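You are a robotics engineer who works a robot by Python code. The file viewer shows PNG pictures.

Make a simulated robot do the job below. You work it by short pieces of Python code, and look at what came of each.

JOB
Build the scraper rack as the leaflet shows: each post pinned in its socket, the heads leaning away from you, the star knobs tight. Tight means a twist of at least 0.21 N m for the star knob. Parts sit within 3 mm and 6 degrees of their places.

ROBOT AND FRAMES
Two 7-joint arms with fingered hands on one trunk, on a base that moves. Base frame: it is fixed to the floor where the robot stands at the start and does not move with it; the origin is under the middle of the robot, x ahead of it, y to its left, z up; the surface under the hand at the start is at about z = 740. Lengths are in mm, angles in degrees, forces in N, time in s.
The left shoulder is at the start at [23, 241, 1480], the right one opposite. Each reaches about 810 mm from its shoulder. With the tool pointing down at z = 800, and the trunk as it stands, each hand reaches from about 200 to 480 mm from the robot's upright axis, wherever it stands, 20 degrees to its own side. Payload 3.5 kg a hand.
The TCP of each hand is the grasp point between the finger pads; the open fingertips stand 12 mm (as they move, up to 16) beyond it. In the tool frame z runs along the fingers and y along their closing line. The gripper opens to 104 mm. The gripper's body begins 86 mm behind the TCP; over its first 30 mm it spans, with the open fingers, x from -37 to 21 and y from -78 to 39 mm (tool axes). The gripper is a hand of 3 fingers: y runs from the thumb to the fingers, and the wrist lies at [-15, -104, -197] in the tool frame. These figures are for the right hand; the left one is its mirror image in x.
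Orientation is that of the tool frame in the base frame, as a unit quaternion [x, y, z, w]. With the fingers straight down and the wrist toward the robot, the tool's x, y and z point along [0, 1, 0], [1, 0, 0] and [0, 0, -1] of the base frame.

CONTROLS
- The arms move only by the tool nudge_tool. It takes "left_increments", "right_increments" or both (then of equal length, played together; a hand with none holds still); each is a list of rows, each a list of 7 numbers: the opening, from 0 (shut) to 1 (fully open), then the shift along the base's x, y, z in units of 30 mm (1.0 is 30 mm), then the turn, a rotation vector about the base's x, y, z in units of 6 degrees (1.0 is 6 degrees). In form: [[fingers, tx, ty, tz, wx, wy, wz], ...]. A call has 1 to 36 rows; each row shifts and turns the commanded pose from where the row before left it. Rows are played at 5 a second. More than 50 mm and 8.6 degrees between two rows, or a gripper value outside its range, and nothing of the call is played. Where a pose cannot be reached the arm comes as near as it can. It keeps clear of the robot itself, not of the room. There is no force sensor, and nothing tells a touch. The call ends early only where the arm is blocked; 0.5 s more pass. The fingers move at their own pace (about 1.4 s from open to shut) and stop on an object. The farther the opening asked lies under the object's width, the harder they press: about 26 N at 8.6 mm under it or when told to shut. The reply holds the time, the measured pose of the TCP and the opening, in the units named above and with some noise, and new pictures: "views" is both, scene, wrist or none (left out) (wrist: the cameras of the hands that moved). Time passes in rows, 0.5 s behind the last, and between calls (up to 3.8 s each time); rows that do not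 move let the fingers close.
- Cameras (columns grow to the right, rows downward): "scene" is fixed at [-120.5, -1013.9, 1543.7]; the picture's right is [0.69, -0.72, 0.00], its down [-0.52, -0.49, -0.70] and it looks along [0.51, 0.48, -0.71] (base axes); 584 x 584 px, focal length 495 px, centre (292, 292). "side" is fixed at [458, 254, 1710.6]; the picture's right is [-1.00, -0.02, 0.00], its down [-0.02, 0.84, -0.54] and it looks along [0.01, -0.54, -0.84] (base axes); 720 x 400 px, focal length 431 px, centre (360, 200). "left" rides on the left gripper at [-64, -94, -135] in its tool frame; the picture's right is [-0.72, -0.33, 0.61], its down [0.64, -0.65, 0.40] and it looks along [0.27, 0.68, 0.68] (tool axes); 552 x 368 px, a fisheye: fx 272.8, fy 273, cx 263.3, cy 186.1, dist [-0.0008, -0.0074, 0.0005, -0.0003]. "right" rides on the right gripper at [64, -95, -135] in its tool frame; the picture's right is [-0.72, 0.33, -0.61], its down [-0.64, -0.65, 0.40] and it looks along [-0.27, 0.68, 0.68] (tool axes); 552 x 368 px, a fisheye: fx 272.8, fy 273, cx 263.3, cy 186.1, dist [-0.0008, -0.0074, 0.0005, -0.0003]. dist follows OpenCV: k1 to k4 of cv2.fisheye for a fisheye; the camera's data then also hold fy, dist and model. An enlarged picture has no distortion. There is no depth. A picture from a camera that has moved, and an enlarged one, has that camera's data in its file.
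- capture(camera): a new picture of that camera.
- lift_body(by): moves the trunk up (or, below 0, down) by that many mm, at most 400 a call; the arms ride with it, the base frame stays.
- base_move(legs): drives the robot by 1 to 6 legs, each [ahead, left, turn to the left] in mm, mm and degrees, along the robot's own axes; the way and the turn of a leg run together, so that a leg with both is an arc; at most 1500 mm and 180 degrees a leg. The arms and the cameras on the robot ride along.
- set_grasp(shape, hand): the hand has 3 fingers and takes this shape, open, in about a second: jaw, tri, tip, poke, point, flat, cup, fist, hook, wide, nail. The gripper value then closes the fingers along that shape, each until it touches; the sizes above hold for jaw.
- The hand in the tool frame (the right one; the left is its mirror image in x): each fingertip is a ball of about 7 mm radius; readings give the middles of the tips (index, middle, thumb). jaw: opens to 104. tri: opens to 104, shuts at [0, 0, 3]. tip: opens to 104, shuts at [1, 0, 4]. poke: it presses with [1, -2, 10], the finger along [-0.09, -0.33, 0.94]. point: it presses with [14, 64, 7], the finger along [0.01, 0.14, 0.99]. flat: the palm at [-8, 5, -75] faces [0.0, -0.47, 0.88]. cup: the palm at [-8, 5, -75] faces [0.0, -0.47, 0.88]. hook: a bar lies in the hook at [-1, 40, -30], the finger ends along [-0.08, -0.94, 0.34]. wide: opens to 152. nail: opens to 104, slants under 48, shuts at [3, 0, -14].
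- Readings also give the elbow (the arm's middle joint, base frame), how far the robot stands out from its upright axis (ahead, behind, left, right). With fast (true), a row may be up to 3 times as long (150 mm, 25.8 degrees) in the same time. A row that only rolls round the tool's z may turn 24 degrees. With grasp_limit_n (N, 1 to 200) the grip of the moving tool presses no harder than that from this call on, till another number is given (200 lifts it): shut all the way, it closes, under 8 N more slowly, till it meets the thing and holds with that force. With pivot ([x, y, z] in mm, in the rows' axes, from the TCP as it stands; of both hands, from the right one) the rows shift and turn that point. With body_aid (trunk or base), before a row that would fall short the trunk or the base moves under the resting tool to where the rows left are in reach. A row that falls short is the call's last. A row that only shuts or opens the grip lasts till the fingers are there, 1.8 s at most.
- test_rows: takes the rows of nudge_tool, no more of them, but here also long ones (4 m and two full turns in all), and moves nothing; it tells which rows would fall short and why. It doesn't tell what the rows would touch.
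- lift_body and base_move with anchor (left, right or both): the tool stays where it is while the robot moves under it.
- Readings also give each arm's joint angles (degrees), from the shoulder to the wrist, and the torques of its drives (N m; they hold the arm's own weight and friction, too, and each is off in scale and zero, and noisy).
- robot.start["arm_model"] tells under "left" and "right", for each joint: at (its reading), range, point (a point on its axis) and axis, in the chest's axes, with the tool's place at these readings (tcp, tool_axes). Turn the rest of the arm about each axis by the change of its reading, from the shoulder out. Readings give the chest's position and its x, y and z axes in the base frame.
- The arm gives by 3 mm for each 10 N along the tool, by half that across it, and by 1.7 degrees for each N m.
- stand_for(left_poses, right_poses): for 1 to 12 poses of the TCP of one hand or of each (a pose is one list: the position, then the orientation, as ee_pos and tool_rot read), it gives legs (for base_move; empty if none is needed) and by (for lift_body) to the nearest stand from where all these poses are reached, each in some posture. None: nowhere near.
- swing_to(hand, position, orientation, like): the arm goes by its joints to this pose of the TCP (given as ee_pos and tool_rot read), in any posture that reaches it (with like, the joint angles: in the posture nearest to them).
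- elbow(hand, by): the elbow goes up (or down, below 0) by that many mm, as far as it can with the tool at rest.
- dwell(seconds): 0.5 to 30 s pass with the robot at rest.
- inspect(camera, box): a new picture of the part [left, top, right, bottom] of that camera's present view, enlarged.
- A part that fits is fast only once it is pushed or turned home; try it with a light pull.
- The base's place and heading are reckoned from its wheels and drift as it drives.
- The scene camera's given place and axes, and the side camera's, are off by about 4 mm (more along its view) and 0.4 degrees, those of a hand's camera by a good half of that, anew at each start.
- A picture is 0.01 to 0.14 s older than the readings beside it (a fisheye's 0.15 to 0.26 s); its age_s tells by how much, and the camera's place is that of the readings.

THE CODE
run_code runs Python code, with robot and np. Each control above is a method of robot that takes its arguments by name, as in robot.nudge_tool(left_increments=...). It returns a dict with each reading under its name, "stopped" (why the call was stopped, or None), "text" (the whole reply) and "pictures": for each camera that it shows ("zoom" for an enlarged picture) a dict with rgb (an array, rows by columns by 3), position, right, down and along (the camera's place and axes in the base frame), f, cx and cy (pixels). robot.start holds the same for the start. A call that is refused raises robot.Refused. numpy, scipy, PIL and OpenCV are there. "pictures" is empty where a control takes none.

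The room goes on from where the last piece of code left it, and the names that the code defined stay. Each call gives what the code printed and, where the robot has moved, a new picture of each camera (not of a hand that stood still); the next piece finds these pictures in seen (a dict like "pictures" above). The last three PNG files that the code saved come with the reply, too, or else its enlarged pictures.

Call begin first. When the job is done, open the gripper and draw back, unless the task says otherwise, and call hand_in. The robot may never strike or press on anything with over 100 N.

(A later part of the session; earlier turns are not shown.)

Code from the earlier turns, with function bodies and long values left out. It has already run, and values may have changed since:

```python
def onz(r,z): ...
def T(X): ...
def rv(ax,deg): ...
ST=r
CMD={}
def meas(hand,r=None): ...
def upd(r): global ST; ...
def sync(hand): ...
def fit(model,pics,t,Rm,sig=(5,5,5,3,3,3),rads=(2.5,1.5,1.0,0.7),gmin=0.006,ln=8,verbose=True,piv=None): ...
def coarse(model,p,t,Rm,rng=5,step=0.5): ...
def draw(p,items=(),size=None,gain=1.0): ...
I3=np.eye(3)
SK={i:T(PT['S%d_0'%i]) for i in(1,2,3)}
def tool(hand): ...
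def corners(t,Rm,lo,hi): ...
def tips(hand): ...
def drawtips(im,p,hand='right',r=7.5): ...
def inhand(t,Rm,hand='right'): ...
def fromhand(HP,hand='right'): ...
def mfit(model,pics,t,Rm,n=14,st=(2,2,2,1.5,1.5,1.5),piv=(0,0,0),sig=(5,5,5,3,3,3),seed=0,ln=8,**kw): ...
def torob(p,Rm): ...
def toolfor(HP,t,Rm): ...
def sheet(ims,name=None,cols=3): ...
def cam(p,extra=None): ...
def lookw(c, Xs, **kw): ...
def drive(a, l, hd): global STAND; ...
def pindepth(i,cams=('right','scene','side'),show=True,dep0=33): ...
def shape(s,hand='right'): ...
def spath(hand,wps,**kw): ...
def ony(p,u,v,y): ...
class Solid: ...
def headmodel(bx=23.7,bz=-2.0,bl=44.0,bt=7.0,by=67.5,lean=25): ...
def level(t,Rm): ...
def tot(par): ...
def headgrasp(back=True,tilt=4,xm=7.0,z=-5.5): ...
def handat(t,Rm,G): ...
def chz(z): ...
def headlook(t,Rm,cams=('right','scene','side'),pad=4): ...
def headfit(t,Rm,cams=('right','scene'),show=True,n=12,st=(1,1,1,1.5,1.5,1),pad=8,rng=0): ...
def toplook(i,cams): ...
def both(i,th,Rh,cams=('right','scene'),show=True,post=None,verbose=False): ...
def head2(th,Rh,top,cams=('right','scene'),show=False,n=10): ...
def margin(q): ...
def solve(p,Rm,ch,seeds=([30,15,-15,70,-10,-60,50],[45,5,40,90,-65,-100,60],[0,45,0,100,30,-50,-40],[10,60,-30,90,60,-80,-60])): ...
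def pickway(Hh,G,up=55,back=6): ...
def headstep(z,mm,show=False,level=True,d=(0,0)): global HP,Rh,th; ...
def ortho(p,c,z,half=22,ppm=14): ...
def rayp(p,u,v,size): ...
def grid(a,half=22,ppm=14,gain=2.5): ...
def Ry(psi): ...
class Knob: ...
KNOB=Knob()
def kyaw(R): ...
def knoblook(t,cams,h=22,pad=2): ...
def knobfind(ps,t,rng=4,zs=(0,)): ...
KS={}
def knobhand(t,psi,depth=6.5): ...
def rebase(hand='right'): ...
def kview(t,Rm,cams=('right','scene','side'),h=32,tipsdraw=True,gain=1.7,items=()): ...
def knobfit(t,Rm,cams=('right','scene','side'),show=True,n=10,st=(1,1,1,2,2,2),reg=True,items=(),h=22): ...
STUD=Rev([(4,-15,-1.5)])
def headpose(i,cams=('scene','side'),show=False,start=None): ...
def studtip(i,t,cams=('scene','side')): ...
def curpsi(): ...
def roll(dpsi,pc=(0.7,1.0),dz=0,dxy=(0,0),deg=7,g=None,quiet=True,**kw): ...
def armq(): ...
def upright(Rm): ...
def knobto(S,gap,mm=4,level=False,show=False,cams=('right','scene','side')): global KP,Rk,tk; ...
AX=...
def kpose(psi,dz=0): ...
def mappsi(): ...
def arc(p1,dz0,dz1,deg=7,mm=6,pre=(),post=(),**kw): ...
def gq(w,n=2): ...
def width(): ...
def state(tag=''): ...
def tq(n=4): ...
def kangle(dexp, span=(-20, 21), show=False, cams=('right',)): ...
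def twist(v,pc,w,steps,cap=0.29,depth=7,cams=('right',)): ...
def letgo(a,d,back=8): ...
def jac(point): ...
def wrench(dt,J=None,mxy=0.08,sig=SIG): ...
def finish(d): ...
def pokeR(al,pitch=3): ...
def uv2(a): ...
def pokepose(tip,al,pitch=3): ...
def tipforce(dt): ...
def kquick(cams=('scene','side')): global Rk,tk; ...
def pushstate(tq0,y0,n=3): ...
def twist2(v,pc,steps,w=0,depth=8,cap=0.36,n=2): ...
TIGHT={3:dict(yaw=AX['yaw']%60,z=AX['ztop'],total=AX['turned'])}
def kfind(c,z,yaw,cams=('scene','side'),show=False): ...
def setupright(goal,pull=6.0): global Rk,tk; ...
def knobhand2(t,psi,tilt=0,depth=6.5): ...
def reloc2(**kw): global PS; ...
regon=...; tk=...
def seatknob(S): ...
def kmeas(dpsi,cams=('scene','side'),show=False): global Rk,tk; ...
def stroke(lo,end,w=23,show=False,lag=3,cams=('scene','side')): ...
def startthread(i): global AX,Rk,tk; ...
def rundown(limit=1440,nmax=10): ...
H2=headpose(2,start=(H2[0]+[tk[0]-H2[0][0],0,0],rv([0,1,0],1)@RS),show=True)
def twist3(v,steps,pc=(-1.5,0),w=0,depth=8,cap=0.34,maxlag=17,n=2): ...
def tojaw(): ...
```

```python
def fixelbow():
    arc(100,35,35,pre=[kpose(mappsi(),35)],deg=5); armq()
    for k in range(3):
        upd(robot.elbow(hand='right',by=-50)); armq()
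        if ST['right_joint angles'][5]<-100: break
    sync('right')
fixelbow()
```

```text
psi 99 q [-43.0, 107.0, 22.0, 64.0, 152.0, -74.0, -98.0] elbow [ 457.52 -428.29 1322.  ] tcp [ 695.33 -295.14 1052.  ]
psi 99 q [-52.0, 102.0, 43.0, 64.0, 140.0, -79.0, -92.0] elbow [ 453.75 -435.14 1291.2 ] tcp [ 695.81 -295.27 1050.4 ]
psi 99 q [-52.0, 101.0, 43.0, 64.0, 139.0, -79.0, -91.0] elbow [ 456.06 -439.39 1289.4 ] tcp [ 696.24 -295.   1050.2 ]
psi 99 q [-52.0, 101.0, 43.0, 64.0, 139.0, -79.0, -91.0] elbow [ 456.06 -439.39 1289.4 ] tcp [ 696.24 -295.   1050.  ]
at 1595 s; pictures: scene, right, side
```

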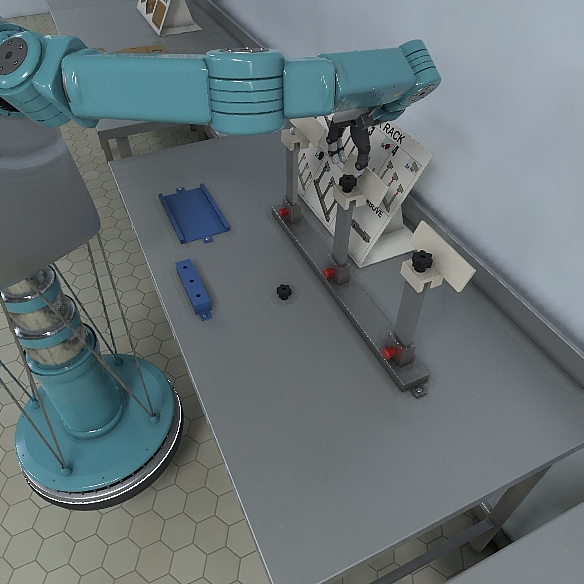

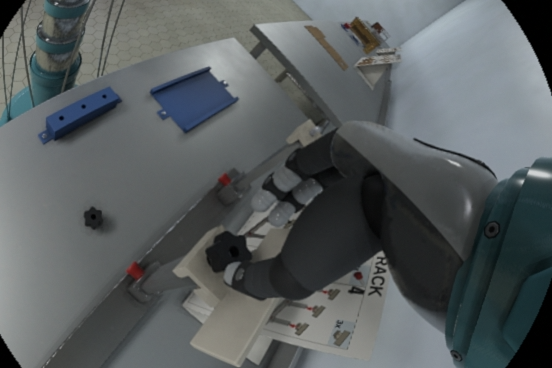

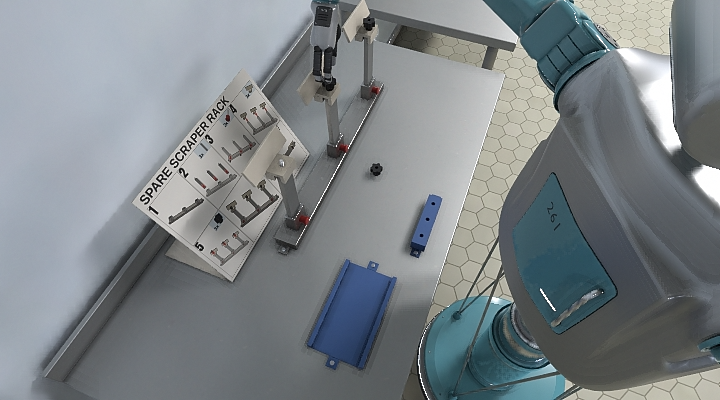

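```python
p0,R0=CMD['right']
wps=[(p0+[0,0,15],None),(p0+[-100,0,15],None),([570,-300,980],Ry(50)),([560,-300,880],Ry(20))]
if spath('right',wps,test=True):
    spath('right',wps,mm=14,deg=5,quiet=True); armq()
    upd(robot.elbow(hand='right',by=-120)); armq(); sync('right')
```

```text
15 every row is in reach
psi 20 q [-40.0, 38.0, 35.0, 125.0, 41.0, -57.0, 14.0] elbow [ 220.18 -477.16 1081.2 ] tcp [ 558.54 -300.2   881.  ]
psi 20 q [-8.0, 4.0, 51.0, 125.0, 32.0, -87.0, -27.0] elbow [ 215.47 -296.31  965.  ] tcp [ 559.78 -298.96  880.  ]
at 1603 s; pictures: scene, right, side
```

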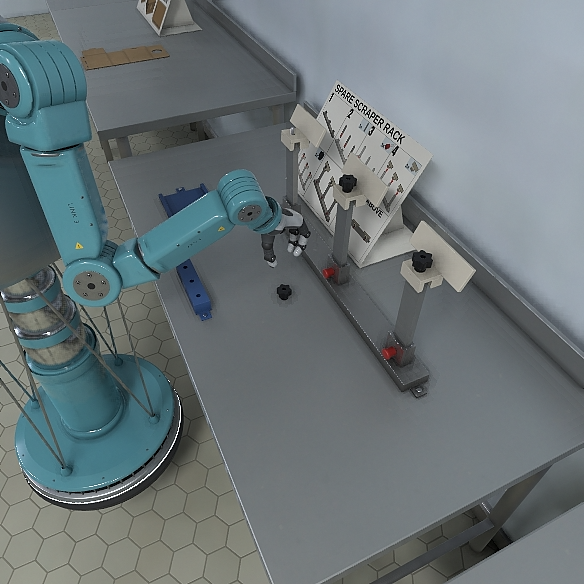

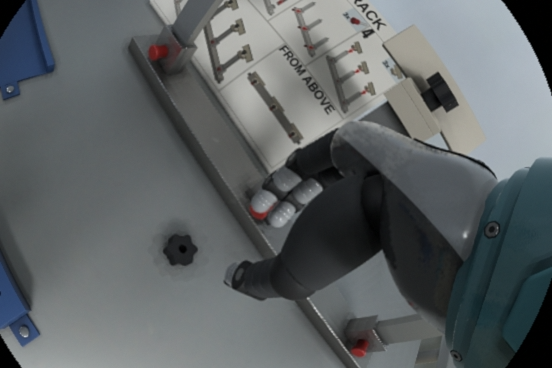

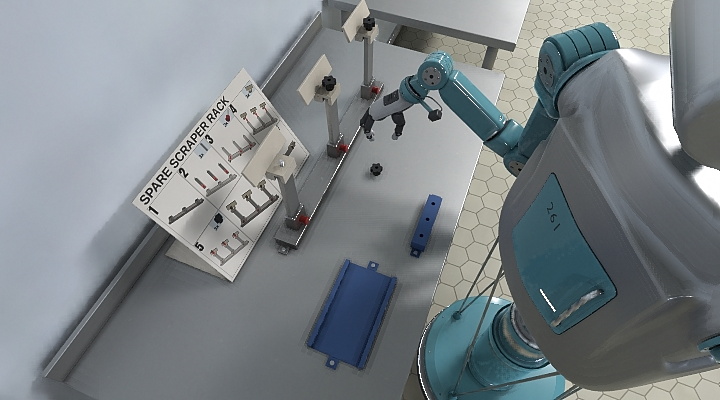

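```python
def twist4(v,steps,pc=(-1.2,0),w=0,depth=8,goal=1530,maxlag=16,n=1):
    AX['pc']=np.array([pc[0],pc[1],0]); AX['depth']=depth
    arc(v,22,22,post=[kpose(v,0)]); upd(robot.dwell(seconds=0.5))
    d,t_,R_,ps=kangle(0,span=(-6,7)); c_=cam(ps[0])['position']; t_=onz((c_,(t_-c_)/np.linalg.norm(t_-c_)),AX['ztop']); ih=inhand(t_,R_)[0]; print('axis in hand by its camera',ih,'yaw seen %.1f'%d); d0=d
    dx=CMD['right'][1]@np.array([ih[0]-pc[0],ih[1]-pc[1],0])
    if np.linalg.norm(dx)>0.8: AX['corr']=AX['corr']+np.clip(dx,-2.5,2.5); spath('right',[kpose(v,0)],mm=2,quiet=True)
    state('open'); j7=tq(2)[6]
    gq(33); gq(27); gq(22); gq(16); gq(w,3); last=0; ims=[]
    for s in (0,)+tuple(steps):
        if s: arc(v-s,0,0,deg=3)
        a=tq(n); ft=np.array(ST['right_fingertips'])
        d,t_,R_,ps=kangle(d-(s-last)*0.5,span=(-9,10)); ims.append(draw(ps[0],[(KNOB,t_,R_)],size=260,gain=1.7)); last=s
        print(s,'knob %.1f (total %.0f)'%(d0-d,AX['turned']+d0-d),'in hand',np.round(inhand(t_,R_)[0],1),np.round(ft,1).tolist(),ST['right_gripper_width'],'J7 %.3f'%(a[6]-j7))
        if AX['turned']+d0-d>goal or s+d-d0>maxlag or ft[0,1]-ft[2,1]<30 or ft[2,0]>3.5: break
    a=(a+2*tq(2))/3; sheet(ims,cols=6)
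    gq(26); gq(33); gq(42); b=tq(4); print('against the released arm:',end=' '); x=wrench(a-b); AX['corr']=np.zeros(3)
    arc(-20,24,24,pre=[kpose(mappsi(),24)]); upd(robot.dwell(seconds=0.5))
    kmeas(d-d0)
    if ST['right_joint angles'][1]>58: upd(robot.elbow(hand='right',by=-45))
    sync('right'); armq()
AX['c']=np.array([697.3,-286.6]); AX['pc']=np.array([-1.2,0,0]); AX['depth']=8
p1,R1=kpose(20,50)
wps=[([580,-300,1000],R1),(p1+[-70,0,0],R1),(p1,R1)]
v=70+(AX['yaw']+30-70)%60
if spath('right',wps+[kpose(70,22),kpose(v,22),kpose(v,0),kpose(v-40,0)],test=True):
    spath('right',wps,mm=14,quiet=True); armq(); sync('right')
    twist4(v,(10,18,25,32,39,46))
```

```text
30 every row is in reach
psi 19 q [8.0, 54.0, 33.0, 108.0, 52.0, -92.0, 7.0] elbow [ 394.01 -430.95 1100.2 ] tcp [ 698.34 -294.06 1067.4 ]
axis in hand by its camera [-0.97 -0.15 -4.19] yaw seen -0.5
open psi 123.9 axis in hand [-1.5, -0.1, -4.2] tips [[6.6, 28.6, 3.8], [-0.8, -28.9, 2.9]] tq [8.59, 8.02, 4.69, 2.15, 0.52, -0.22, 0.03] q [59, 63, -32, 46, 96, -112, -108]
0 knob -0.3 (total 1496) in hand [-0.3  1.3 -5.4] [[6.2, 19.9, 4.0], [-12.0, 18.9, 2.7], [0.8, -18.9, 2.7]] 23.3 J7 -0.060
10 knob 0.2 (total 1496) in hand [-0.8  0.5 -4.2] [[5.7, 19.2, 3.7], [-12.1, 19.7, 2.9], [-2.7, -17.8, 2.3]] 23.3 J7 0.000
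18 knob 1.0 (total 1497) in hand [-0.8 -0.4 -4.7] [[6.2, 18.2, 3.3], [-11.7, 19.8, 3.5], [-2.6, -18.4, 1.9]] 22.2 J7 0.140
against the released arm: F [1.69 0.6  0.16] M [-0.  0.] clockwise twist 0.272 +- 0.048 res [ 0.24 -0.32  0.11 -0.06 -0.11 -0.07  0.01]
knob [697.41, -287.15, 1019.73] lean [1.1, -0.2] yaw 31.8 step 1.9 total 1498 [104.0, 99.0]
psi -21 q [-1.0, 74.0, 14.0, 113.0, 43.0, -90.0, 68.0] elbow [ 404.07 -466.21 1181.9 ] tcp [ 699.62 -294.31 1040.4 ]
at 1636 s; pictures: scene, right, side, s113.png
```

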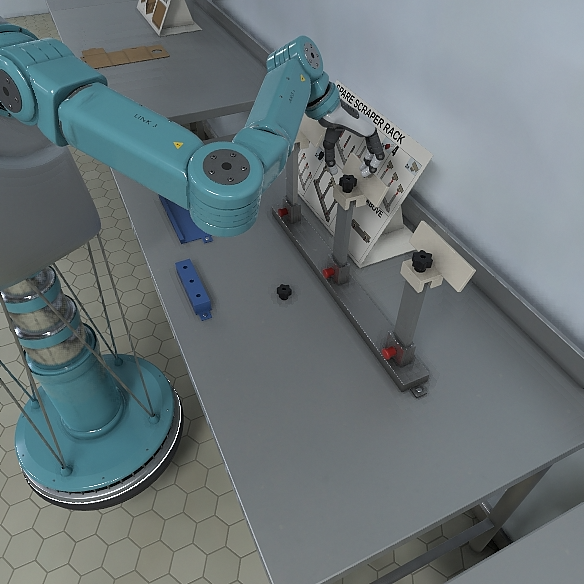

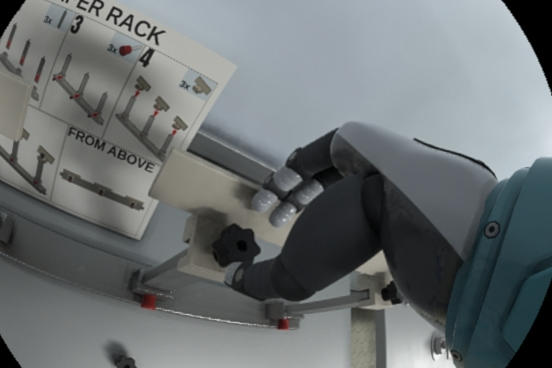

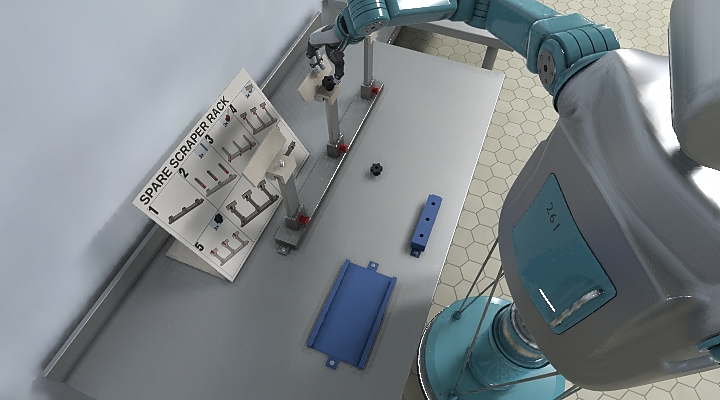

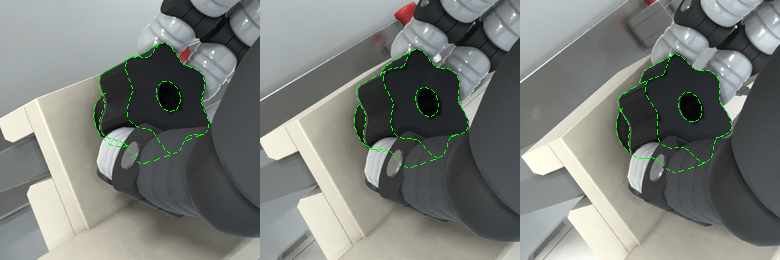

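```python
upd(robot.elbow(hand='right',by=-50)); sync('right')
v=70+(AX['yaw']+30-70)%60
twist4(v,(14,21,26,31,36,41),maxlag=27,goal=1528)
```

```text
axis in hand by its camera [-0.69 -2.72 -4.39] yaw seen -0.6
open psi 121.8 axis in hand [-0.9, 2.9, -4.6] tips [[5.3, 27.9, 3.9], [-0.3, -28.7, 3.2]] tq [8.76, 7.93, 4.6, 1.99, 0.46, -0.23, 0.01] q [58, 63, -28, 46, 95, -111, -107]
0 knob 0.0 (total 1498) in hand [-0.1  1.8 -4.8] [[6.6, 18.0, 3.7], [-11.2, 19.5, 3.8], [1.2, -18.6, 3.5]] 22.2 J7 -0.105
14 knob 0.5 (total 1499) in hand [-2.3  0.7 -5.8] [[5.7, 18.2, 4.1], [-11.3, 20.6, 3.8], [-3.4, -18.3, 2.3]] 22.0 J7 -0.055
21 knob 4.5 (total 1503) in hand [-1.1  1.6 -5.3] [[7.0, 18.0, 4.3], [-11.3, 20.6, 3.8], [-2.3, -18.4, 2.9]] 21.6 J7 0.125
26 knob 11.5 (total 1510) in hand [-0.8  1.8 -4.1] [[6.0, 17.5, 3.5], [-11.3, 20.6, 3.8], [1.0, -18.1, 2.9]] 22.4 J7 0.135
31 knob 12.9 (total 1511) in hand [-0.9  0.4 -4.5] [[7.1, 18.5, 4.2], [-9.9, 19.7, 3.7], [1.0, -18.1, 2.9]] 21.7 J7 0.145
36 knob 18.3 (total 1516) in hand [-1.2  0.5 -3.9] [[7.9, 18.7, 4.2], [-10.9, 20.4, 3.2], [0.5, -18.7, 3.3]] 22.1 J7 0.145
41 knob 22.3 (total 1520) in hand [-1.   0.6 -3.7] [[7.9, 18.7, 4.2], [-11.2, 19.9, 2.4], [-0.2, -19.4, 2.7]] 22.1 J7 0.175
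against the released arm: F [ 3.65 -0.31  0.44] M [0. 0.] clockwise twist 0.384 +- 0.051 res [-0.12 -0.05  0.11 -0.06  0.02 -0.01 -0.  ]
knob [697.47, -286.96, 1019.72] lean [1.2, -0.1] yaw 9.9 step 21.9 total 1520 [103.0, 101.0]
psi -21 q [0.0, 72.0, 13.0, 114.0, 41.0, -91.0, 67.0] elbow [ 407.17 -465.64 1175.1 ] tcp [ 699.96 -294.08 1041.  ]
at 1673 s; pictures: scene, side, s114.png
```

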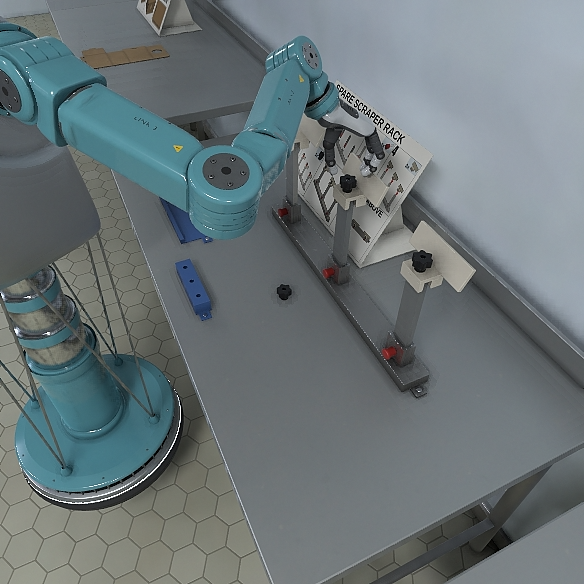

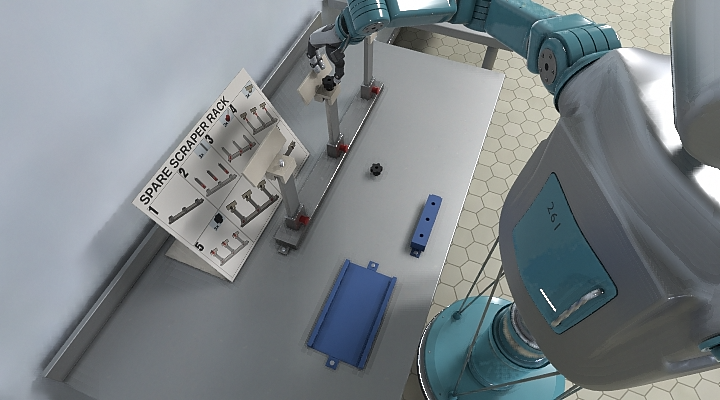

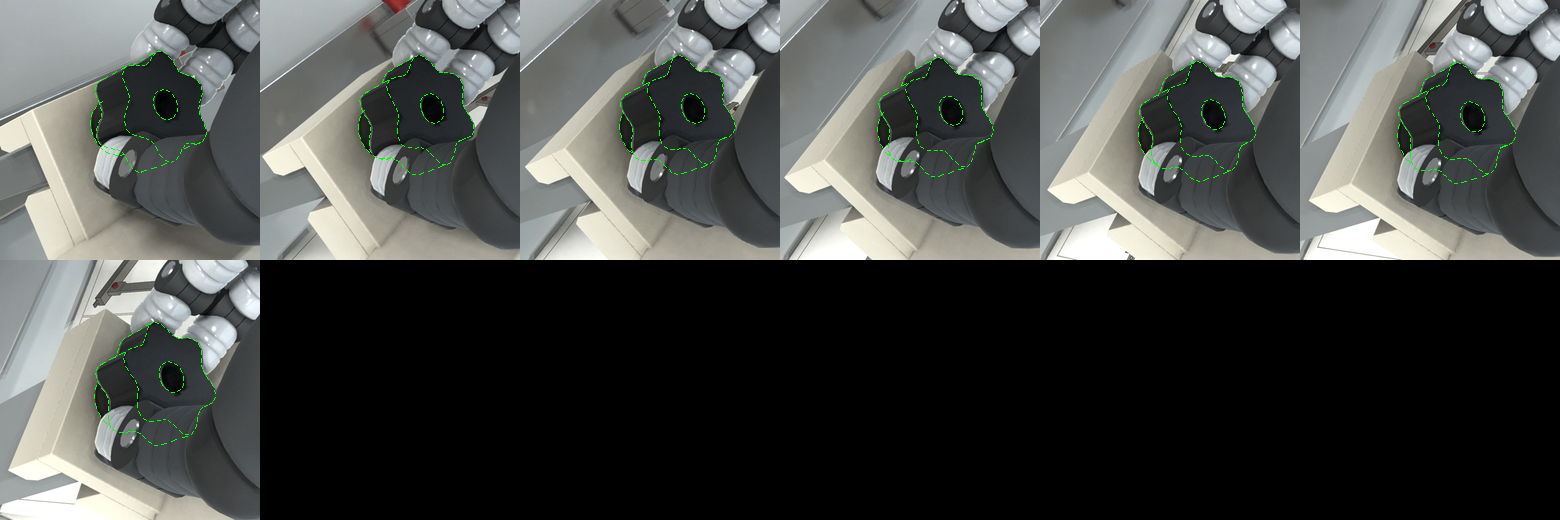

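```python
TIGHT[2]=dict(yaw=AX['yaw']%60,z=AX['ztop'],total=AX['turned'])
setupright([693.2,-287.0],pull=6.5)
H2=headpose(2,start=(H2[0]+[tk[0]-H2[0][0],0,0],H2[1]))
print(pindepth(2,cams=('scene','side'),dep0=35,show=False)); armq()
```

```text
F [-0.42  0.16  0.08] M [ 0.02 -0.  ] clockwise twist 0.008 +- 0.048 res [-0.88  0.22  0.51 -0.43  0.27  0.09 -0.04]
pulled psi 99.8 axis in hand [-2.5, 0.4, -3.3] tips [[5.7, 19.2, 4.0], [0.2, -20.3, 3.3]] tq [6.42, 12.65, 5.69, 2.22, 0.7, -0.01, 0.04] q [28, 67, -1, 68, 98, -98, -80]
F [ 0.03  0.2  -0.08] M [ 0.01 -0.  ] clockwise twist -0.016 +- 0.048 res [-0.36 -0.02  0.32 -0.03  0.04  0.02 -0.01]
held psi 99.8 axis in hand [-2.1, 0.5, -3.1] tips [[5.7, 19.2, 4.0], [0.0, -20.3, 3.0]] tq [6.61, 12.23, 5.74, 2.49, 0.64, 0.1, 0.02] q [31, 67, -3, 66, 97, -99, -81]
knob [693.58, -286.72, 1019.66] lean [-0.1, -0.3] yaw 10.5 [103.0, 101.0]
head 2 [693.84, -286.3, 994.14] rot [-0.32, 0.06, -0.86] [89.0, 90.0]
pin 2 knob face - hole [-0.93, -0.63, -1.24] axis [1.1, 1.9] [45.6  47.72]
(array([ 657.72, -288.24,  786.41]), 0)
psi -31 q [9.0, 71.0, 6.0, 114.0, 39.0, -100.0, 76.0] elbow [ 419.9  -454.53 1170.9 ] tcp [ 694.74 -294.73 1044.5 ]
at 1698 s; pictures: scene, right, side, s115.png
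```

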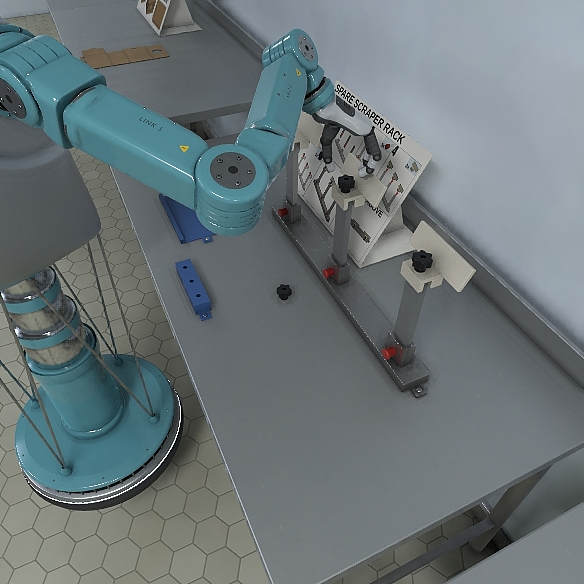

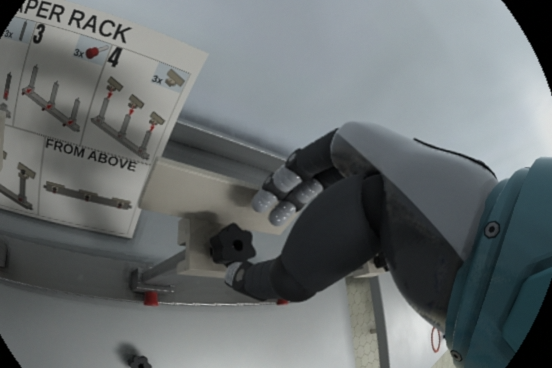

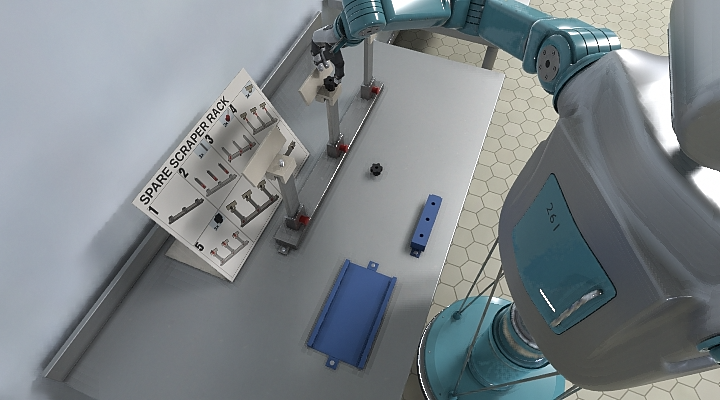

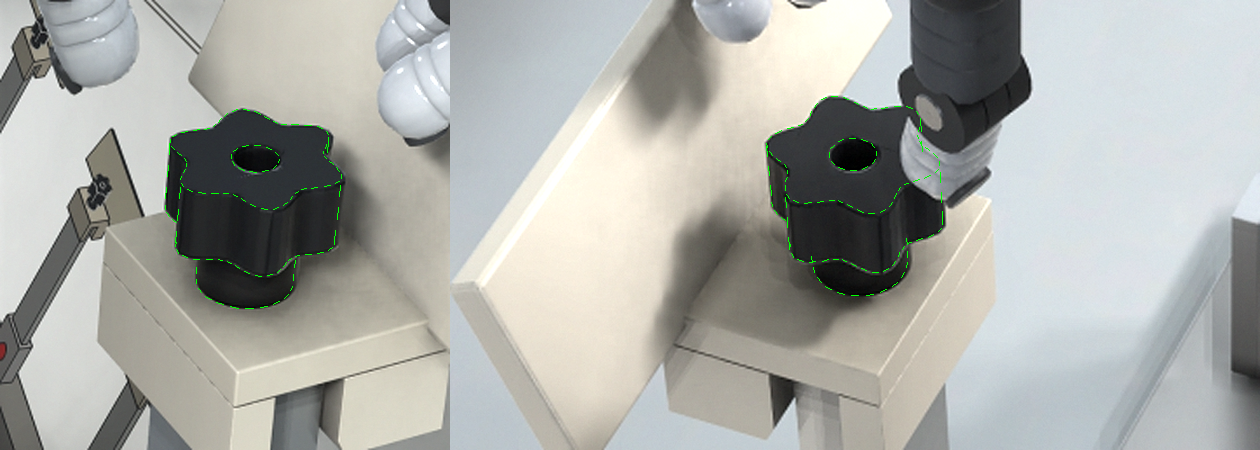

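```python
p0,R0=CMD['right']
wps=[(p0+[0,0,25],None),(p0+[-100,0,20],Ry(-10)),([565,-290,980],Ry(-4)),([560,-285,860],Ry(-4))]
if spath('right',wps,test=True):
    spath('right',wps,mm=14,quiet=True); shape('tip'); gq(40,3); armq(); sync('right')
    tk,Rk=kfind(KS['A'][0][:2],766.5,26.5)
    psi=kyaw(Rk)%60-30
    pg,Rg_=torob(*knobhand2(tk,psi,0,6.8))
    spath('right',[(pg+[0,0,26],Rg_)],mm=10); upd(robot.dwell(seconds=0.5))
    ps=knoblook(tk,('right',),h=26)
    t1=coarse(KNOB,ps[0],tk,Rk,rng=5)
    t1,R1=mfit(KNOB,ps,t1,Rk,n=8,st=(1,1,.1,0,0,2),sig=(4,4,.1,.05,.05,3))
    c_=cam(ps[0])['position']; t1z=onz((c_,(t1-c_)/np.linalg.norm(t1-c_)),tk[2]); print(t1-tk,t1z-tk)
    ps+=[lookw(c,corners(tk,I3,[-40,-40,-30],[40,40,50])) for c in ('scene','side')]
    sheet([drawtips(draw(p,[(KNOB,*((t1,R1) if p['cam']=='right' else (tk,Rk)))],size=450 if p['cam']!='side' else 810,gain=1.7),p,r=6.5) for p in ps],cols=3)
```

```text
11 every row is in reach
right p=[ 558.88 -284.06  859.  ] w=92.0 q=[-30, 32, 22, 128, 14, -69, 43] tq=[-0.11, 6.72, 4.68, 4.03, -0.22, 0.45, 0.01] zc=1264.6 | err=[-1.12  0.94 -1.  ] rot=[-0.25, 0.04, -0.08]
[[0.0, 58.1, 1.7], [-9.0, -4.3, -44.1], [0.0, -58.5, 2.2]]
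psi -4 q [-30.0, 32.0, 22.0, 128.0, 14.0, -69.0, 43.0] elbow [ 214.61 -439.92 1045.6 ] tcp [ 558.92 -284.16  859.  ]
knob [565.11, -274.92, 766.27] lean [-0.4, -0.5] yaw 26.9 [101.0, 101.0]
right p=[ 566.91 -282.63  790.3 ] w=40.7 q=[-27, 28, 16, 114, 8, -57, 42] tq=[0.29, 6.15, 4.43, 4.33, -0.2, 0.52, 0.0] zc=1264.6 | err=[-0.43 -0.5   0.08] rot=[0.16, 0.02, 0.14]
fit t [564.6, -274.19, 765.83] rot [0.38, -0.54, 26.84] shift [-0.01, 0.01, 0.06, -0.01, -0.0, 0.11] [('right', 69, 97, 0.17)]
[-0.51  0.73 -0.44] [-0.77  0.92  0.  ]
at 1709 s; pictures: scene, right, side, s116.png
```

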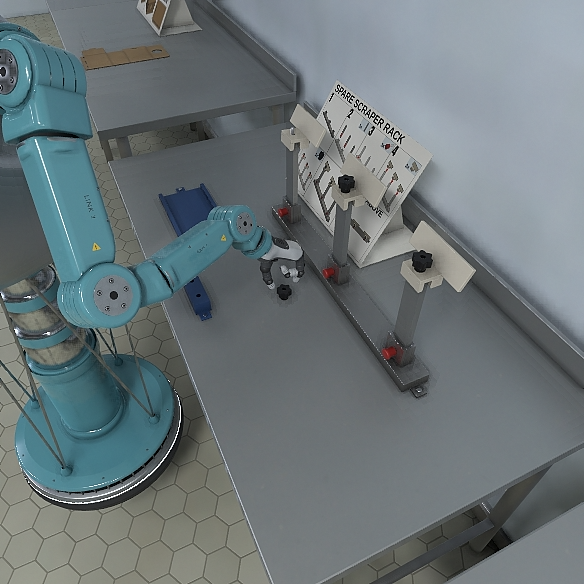

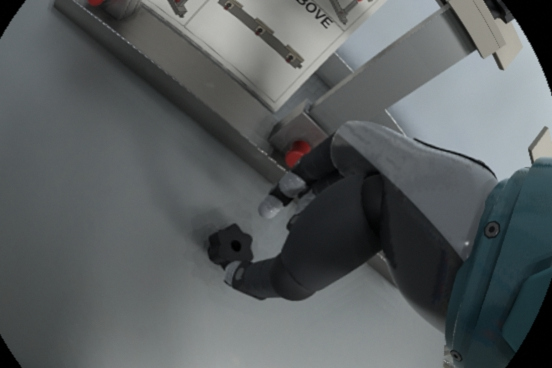

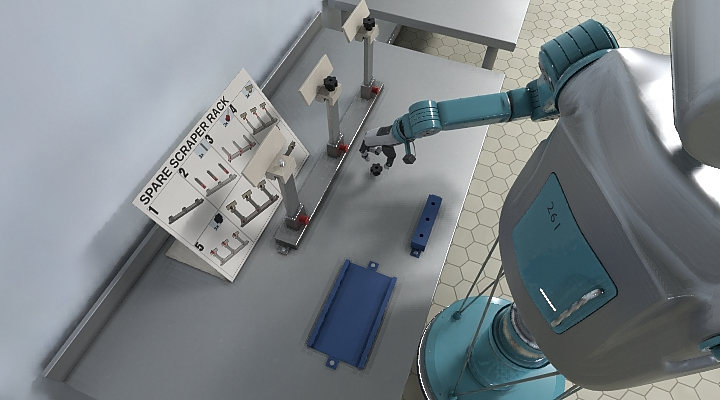

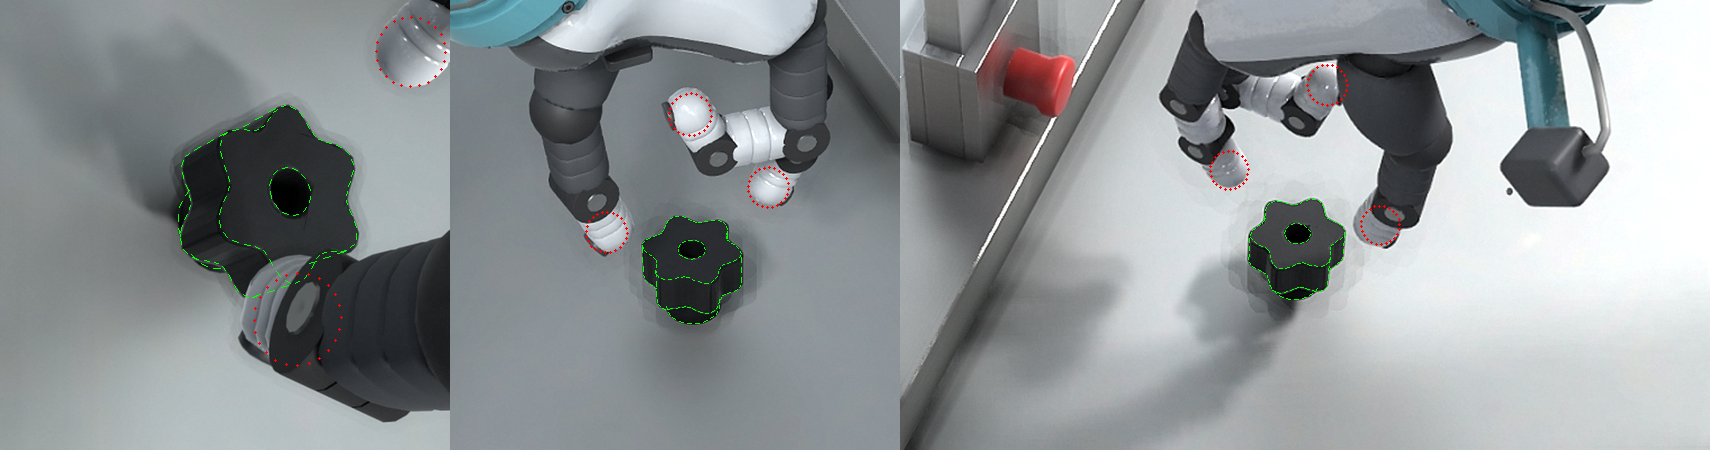

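```python
pg,Rg_=torob(*knobhand2(tk+[-0.4,1.6,-0.2],psi,0,6.8))
off=CMD['right'][0]-meas('right')[0]
spath('right',[(pg+off,Rg_)],mm=5); upd(robot.dwell(seconds=0.5)); print('tips in knob',np.round((tips('right')-tk)@Ry(psi),1).tolist())
for w in (31,26,22):
    gq(w,2); print(ST['right_gripper_width'],np.round(ST['right_fingertips'],1).tolist())
KP=inhand(tk,Rk)
spath('right',[(CMD['right'][0]+[0,0,20],None)],mm=4); upd(robot.dwell(seconds=0.5))
tk,Rk,KP=knobfit(*fromhand(KP),st=(1.5,1.5,1,2,2,2)); print(ST['right_gripper_width'],np.round(ST['right_fingertips'],1).tolist())
```

```text
right p=[ 568.94 -282.59  763.  ] w=40.7 q=[-25, 27, 14, 109, 6, -53, 43] tq=[0.65, 6.0, 4.22, 4.27, -0.2, 0.5, 0.03] zc=1264.8 | err=[ 1.36 -2.63 -0.84] rot=[0.0, 0.0, 0.14]
tips in knob [[-0.6, 29.0, 7.9], [-10.1, -1.2, -43.2], [-1.0, -27.3, 7.3]]
29.0 [[-0.1, 21.9, 4.6], [-8.6, -4.6, -52.7], [0.1, -21.1, 3.5]]
27.5 [[0.3, 21.1, 4.3], [-9.3, -3.2, -56.5], [0.1, -21.1, 3.5]]
26.4 [[-1.0, 20.4, 3.6], [-9.5, -3.0, -58.6], [0.5, -20.7, 2.8]]
right p=[ 568.44 -282.14  783.5 ] w=26.3 q=[-26, 28, 15, 113, 8, -56, 42] tq=[0.01, 5.9, 4.39, 4.57, -0.26, 0.37, 0.06] zc=1264.8 | err=[ 0.86 -2.18 -0.34] rot=[0.18, -0.14, 0.14]
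knob top [567.19, -276.29, 786.24] foot [566.8, -275.81, 759.95] lean A,L [0.8, -1.1] yaw 27.5 in hand [-0.9, 0.7, -4.0] [-0.9, 0.9] [77.0, 102.0, 99.0]
26.3 [[0.6, 19.6, 3.8], [-9.5, -3.0, -58.6], [-0.1, -18.4, 3.0]]
at 1717 s; pictures: scene, right, side, s117.png
```

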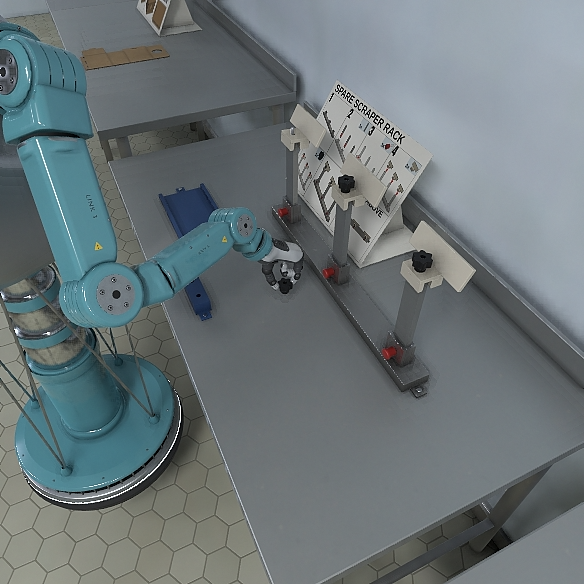

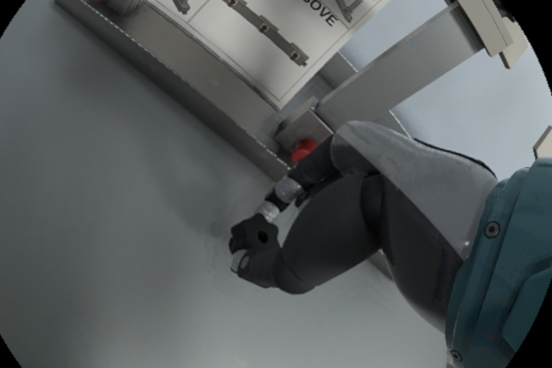

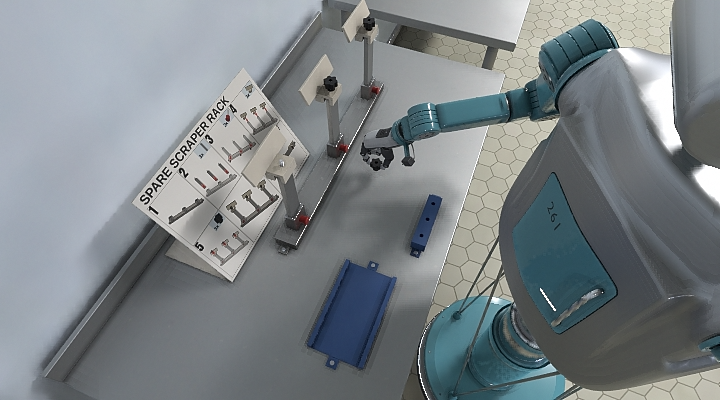

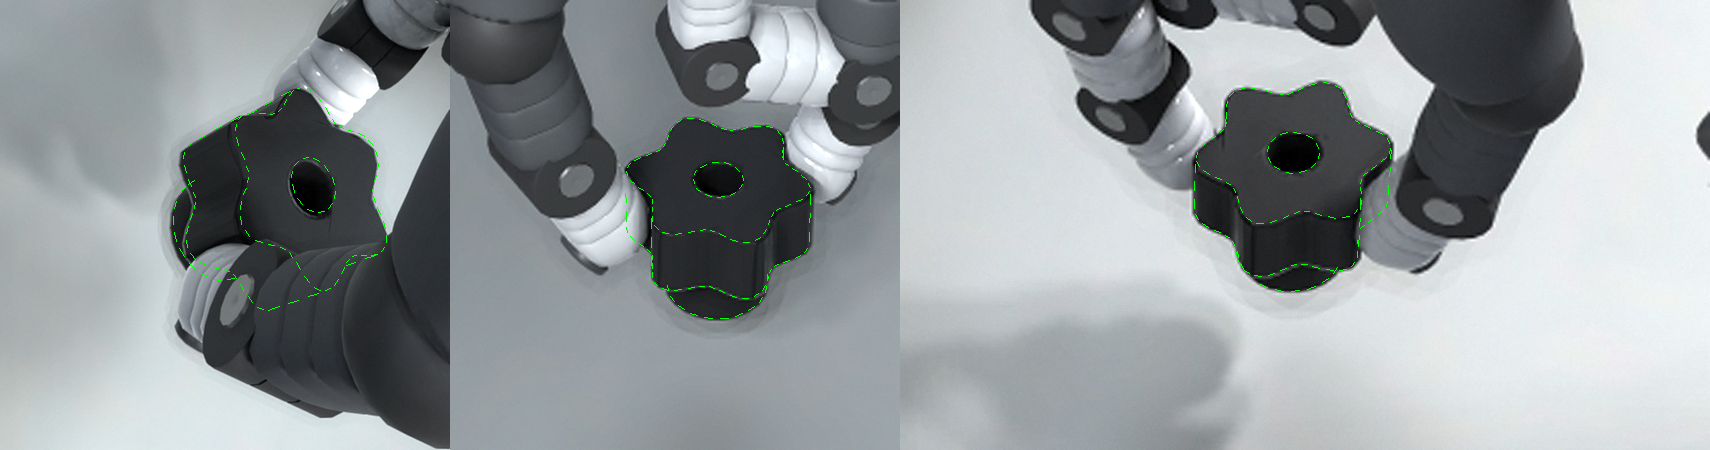

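```python
spath('right',[(CMD['right'][0]+[-50,-60,95],None)],mm=12,quiet=True)
r=upd(robot.lift_body(by=26)); sync('right'); sync('left')
drive(55,186,32.2); sync('right'); sync('left'); print(ST['right_gripper_width'],tool('right')[0],mappsi())
_=reloc2(rng=14,ids=(1,2),show=True)
tk,Rk,KP=knobfit(*fromhand(KP),show=False,st=(2,2,1.5,2,2,2),n=14)
H1=headpose(1)
S1,ims=studtip(1,H1[0]+[-0.9,-0.5,15.5]); sheet(ims)
```

```text
base [ 61.29 186.2    0.  ] 32.2 None [278.0, 283.0, 506.0, 527.0]
right p=[516.64 -95.15 905.4 ] w=26.6 q=[-40, 21, 39, 133, 24, -67, 27] tq=[-2.28, 5.41, 4.61, 4.13, -0.16, 0.52, 0.03] zc=1289.4 | err=[-6.17  2.31  0.7 ] rot=[-0.23, -0.12, 0.16]
26.6 [512.53 -88.91 904.35] -2.7838975905202306
seen shift [-1.35  4.93  0.67] yaw -0.01 [31.83  9.73]
knob top [512.76, -93.68, 908.16] foot [513.23, -92.9, 881.88] lean A,L [-1.0, -1.7] yaw 26.8 in hand [0.1, -1.1, -4.2] [-1.8, -0.8] [65.0, 103.0, 95.0]
head 1 [693.76, -41.97, 994.92] rot [-0.31, 4.2, -0.29] [98.0, 104.0]
stud tip [693.1, -41.97, 1009.69] [19.0, 18.0]
at 1723 s; pictures: scene, right, left, side, s118.png, s119.png
```

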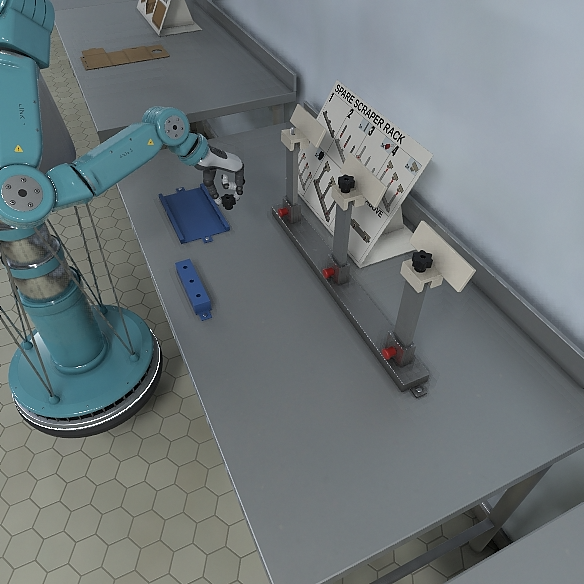

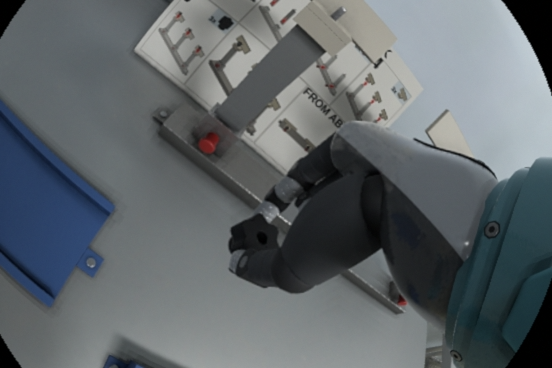

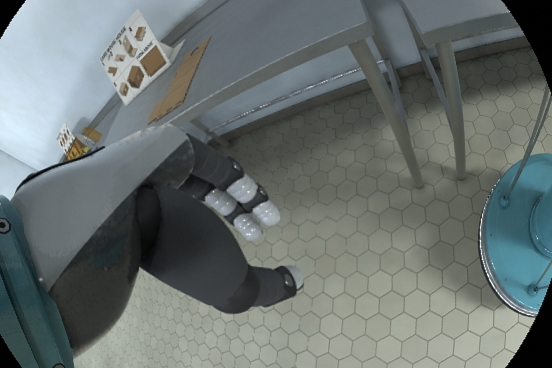

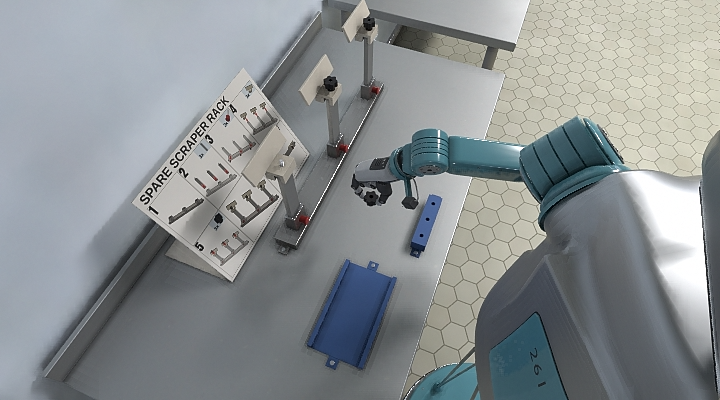

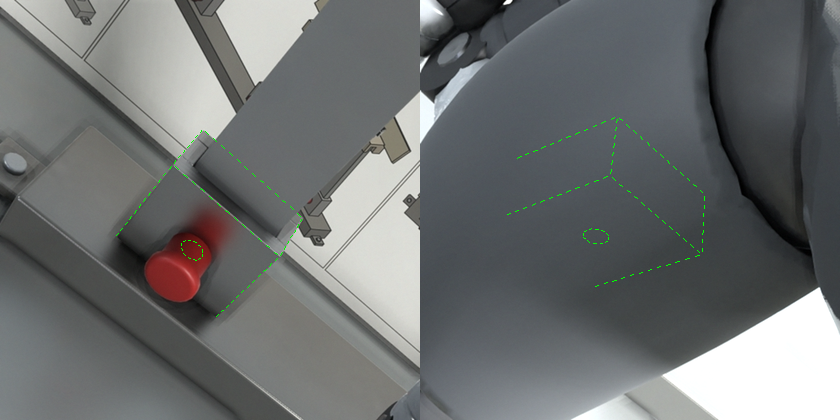

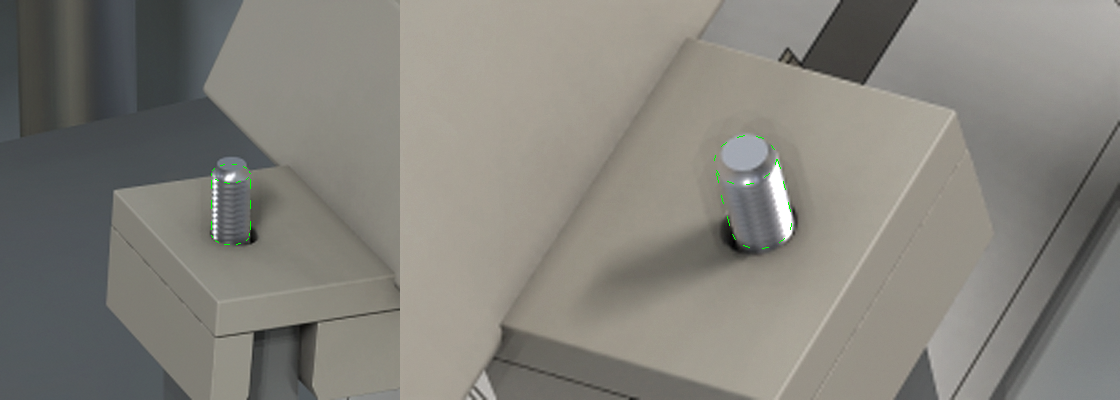

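```python
ps=[lookw(c,corners(S1,I3,[-14,-14,-22],[14,14,8]),pad=1) for c in ('scene','side')]
S1,_=fit(STUD,ps,np.array([692.8,-42.0,1010.5]),I3,sig=(2,2,.05,.01,.01,.01),rads=(1,.7),ln=4)
sheet([draw(p,[(STUD,S1,I3)],size=400 if p['cam']!='side' else 720,gain=1.1) for p in ps])
pk_,Rk_=toolfor(KP,S1+[0,0,26.3+12],rv([0,0,1],3)@upright(Rk))
p0,R0=CMD['right']
wps=[(p0+[50,30,60],None),(pk_+[-80,0,0],Rk_),(pk_+[-40,0,8],Rk_),(pk_,Rk_)]
if spath('right',wps,test=True):
    spath('right',wps,mm=14); upd(robot.dwell(seconds=0.5)); armq()
    tk,Rk,KP=knobfit(*fromhand(KP),items=[(STUD,S1,I3)],h=26)
    regon(H1,(tk,Rk),apply=False)
```

```text
fit t [692.94, -41.87, 1010.47] rot [-0.0, -0.0, 0.0] shift [0.14, 0.13, -0.03, -0.0, -0.0, 0.0] [('scene', 8, 22, 0.18), ('side', 14, 21, 0.1)]
10 every row is in reach
right p=[ 699.02  -46.12 1045.5 ] w=26.6 q=[2, 56, 21, 110, 38, -89, 34] tq=[4.97, 11.3, 6.16, 2.74, -0.28, 0.56, 0.06] zc=1289.6 | err=[ 1.61 -0.4  -0.49] rot=[-0.16, -0.06, -0.27]
psi -1 q [2.0, 56.0, 21.0, 111.0, 38.0, -89.0, 34.0] elbow [ 383.34 -196.26 1131.2 ] tcp [ 698.95  -45.94 1045.7 ]
knob top [693.88, -42.85, 1048.01] foot [693.46, -43.21, 1021.72] lean A,L [0.9, 0.8] yaw 29.5 in hand [-0.6, -1.7, -3.7] [-0.9, 0.2] [65.0, 103.0, 93.0]
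hand camera sees it shifted by [ 2.14 -0.35 -0.62] [163.01]
at 1728 s; pictures: scene, right, side, s120.png, s121.png
```

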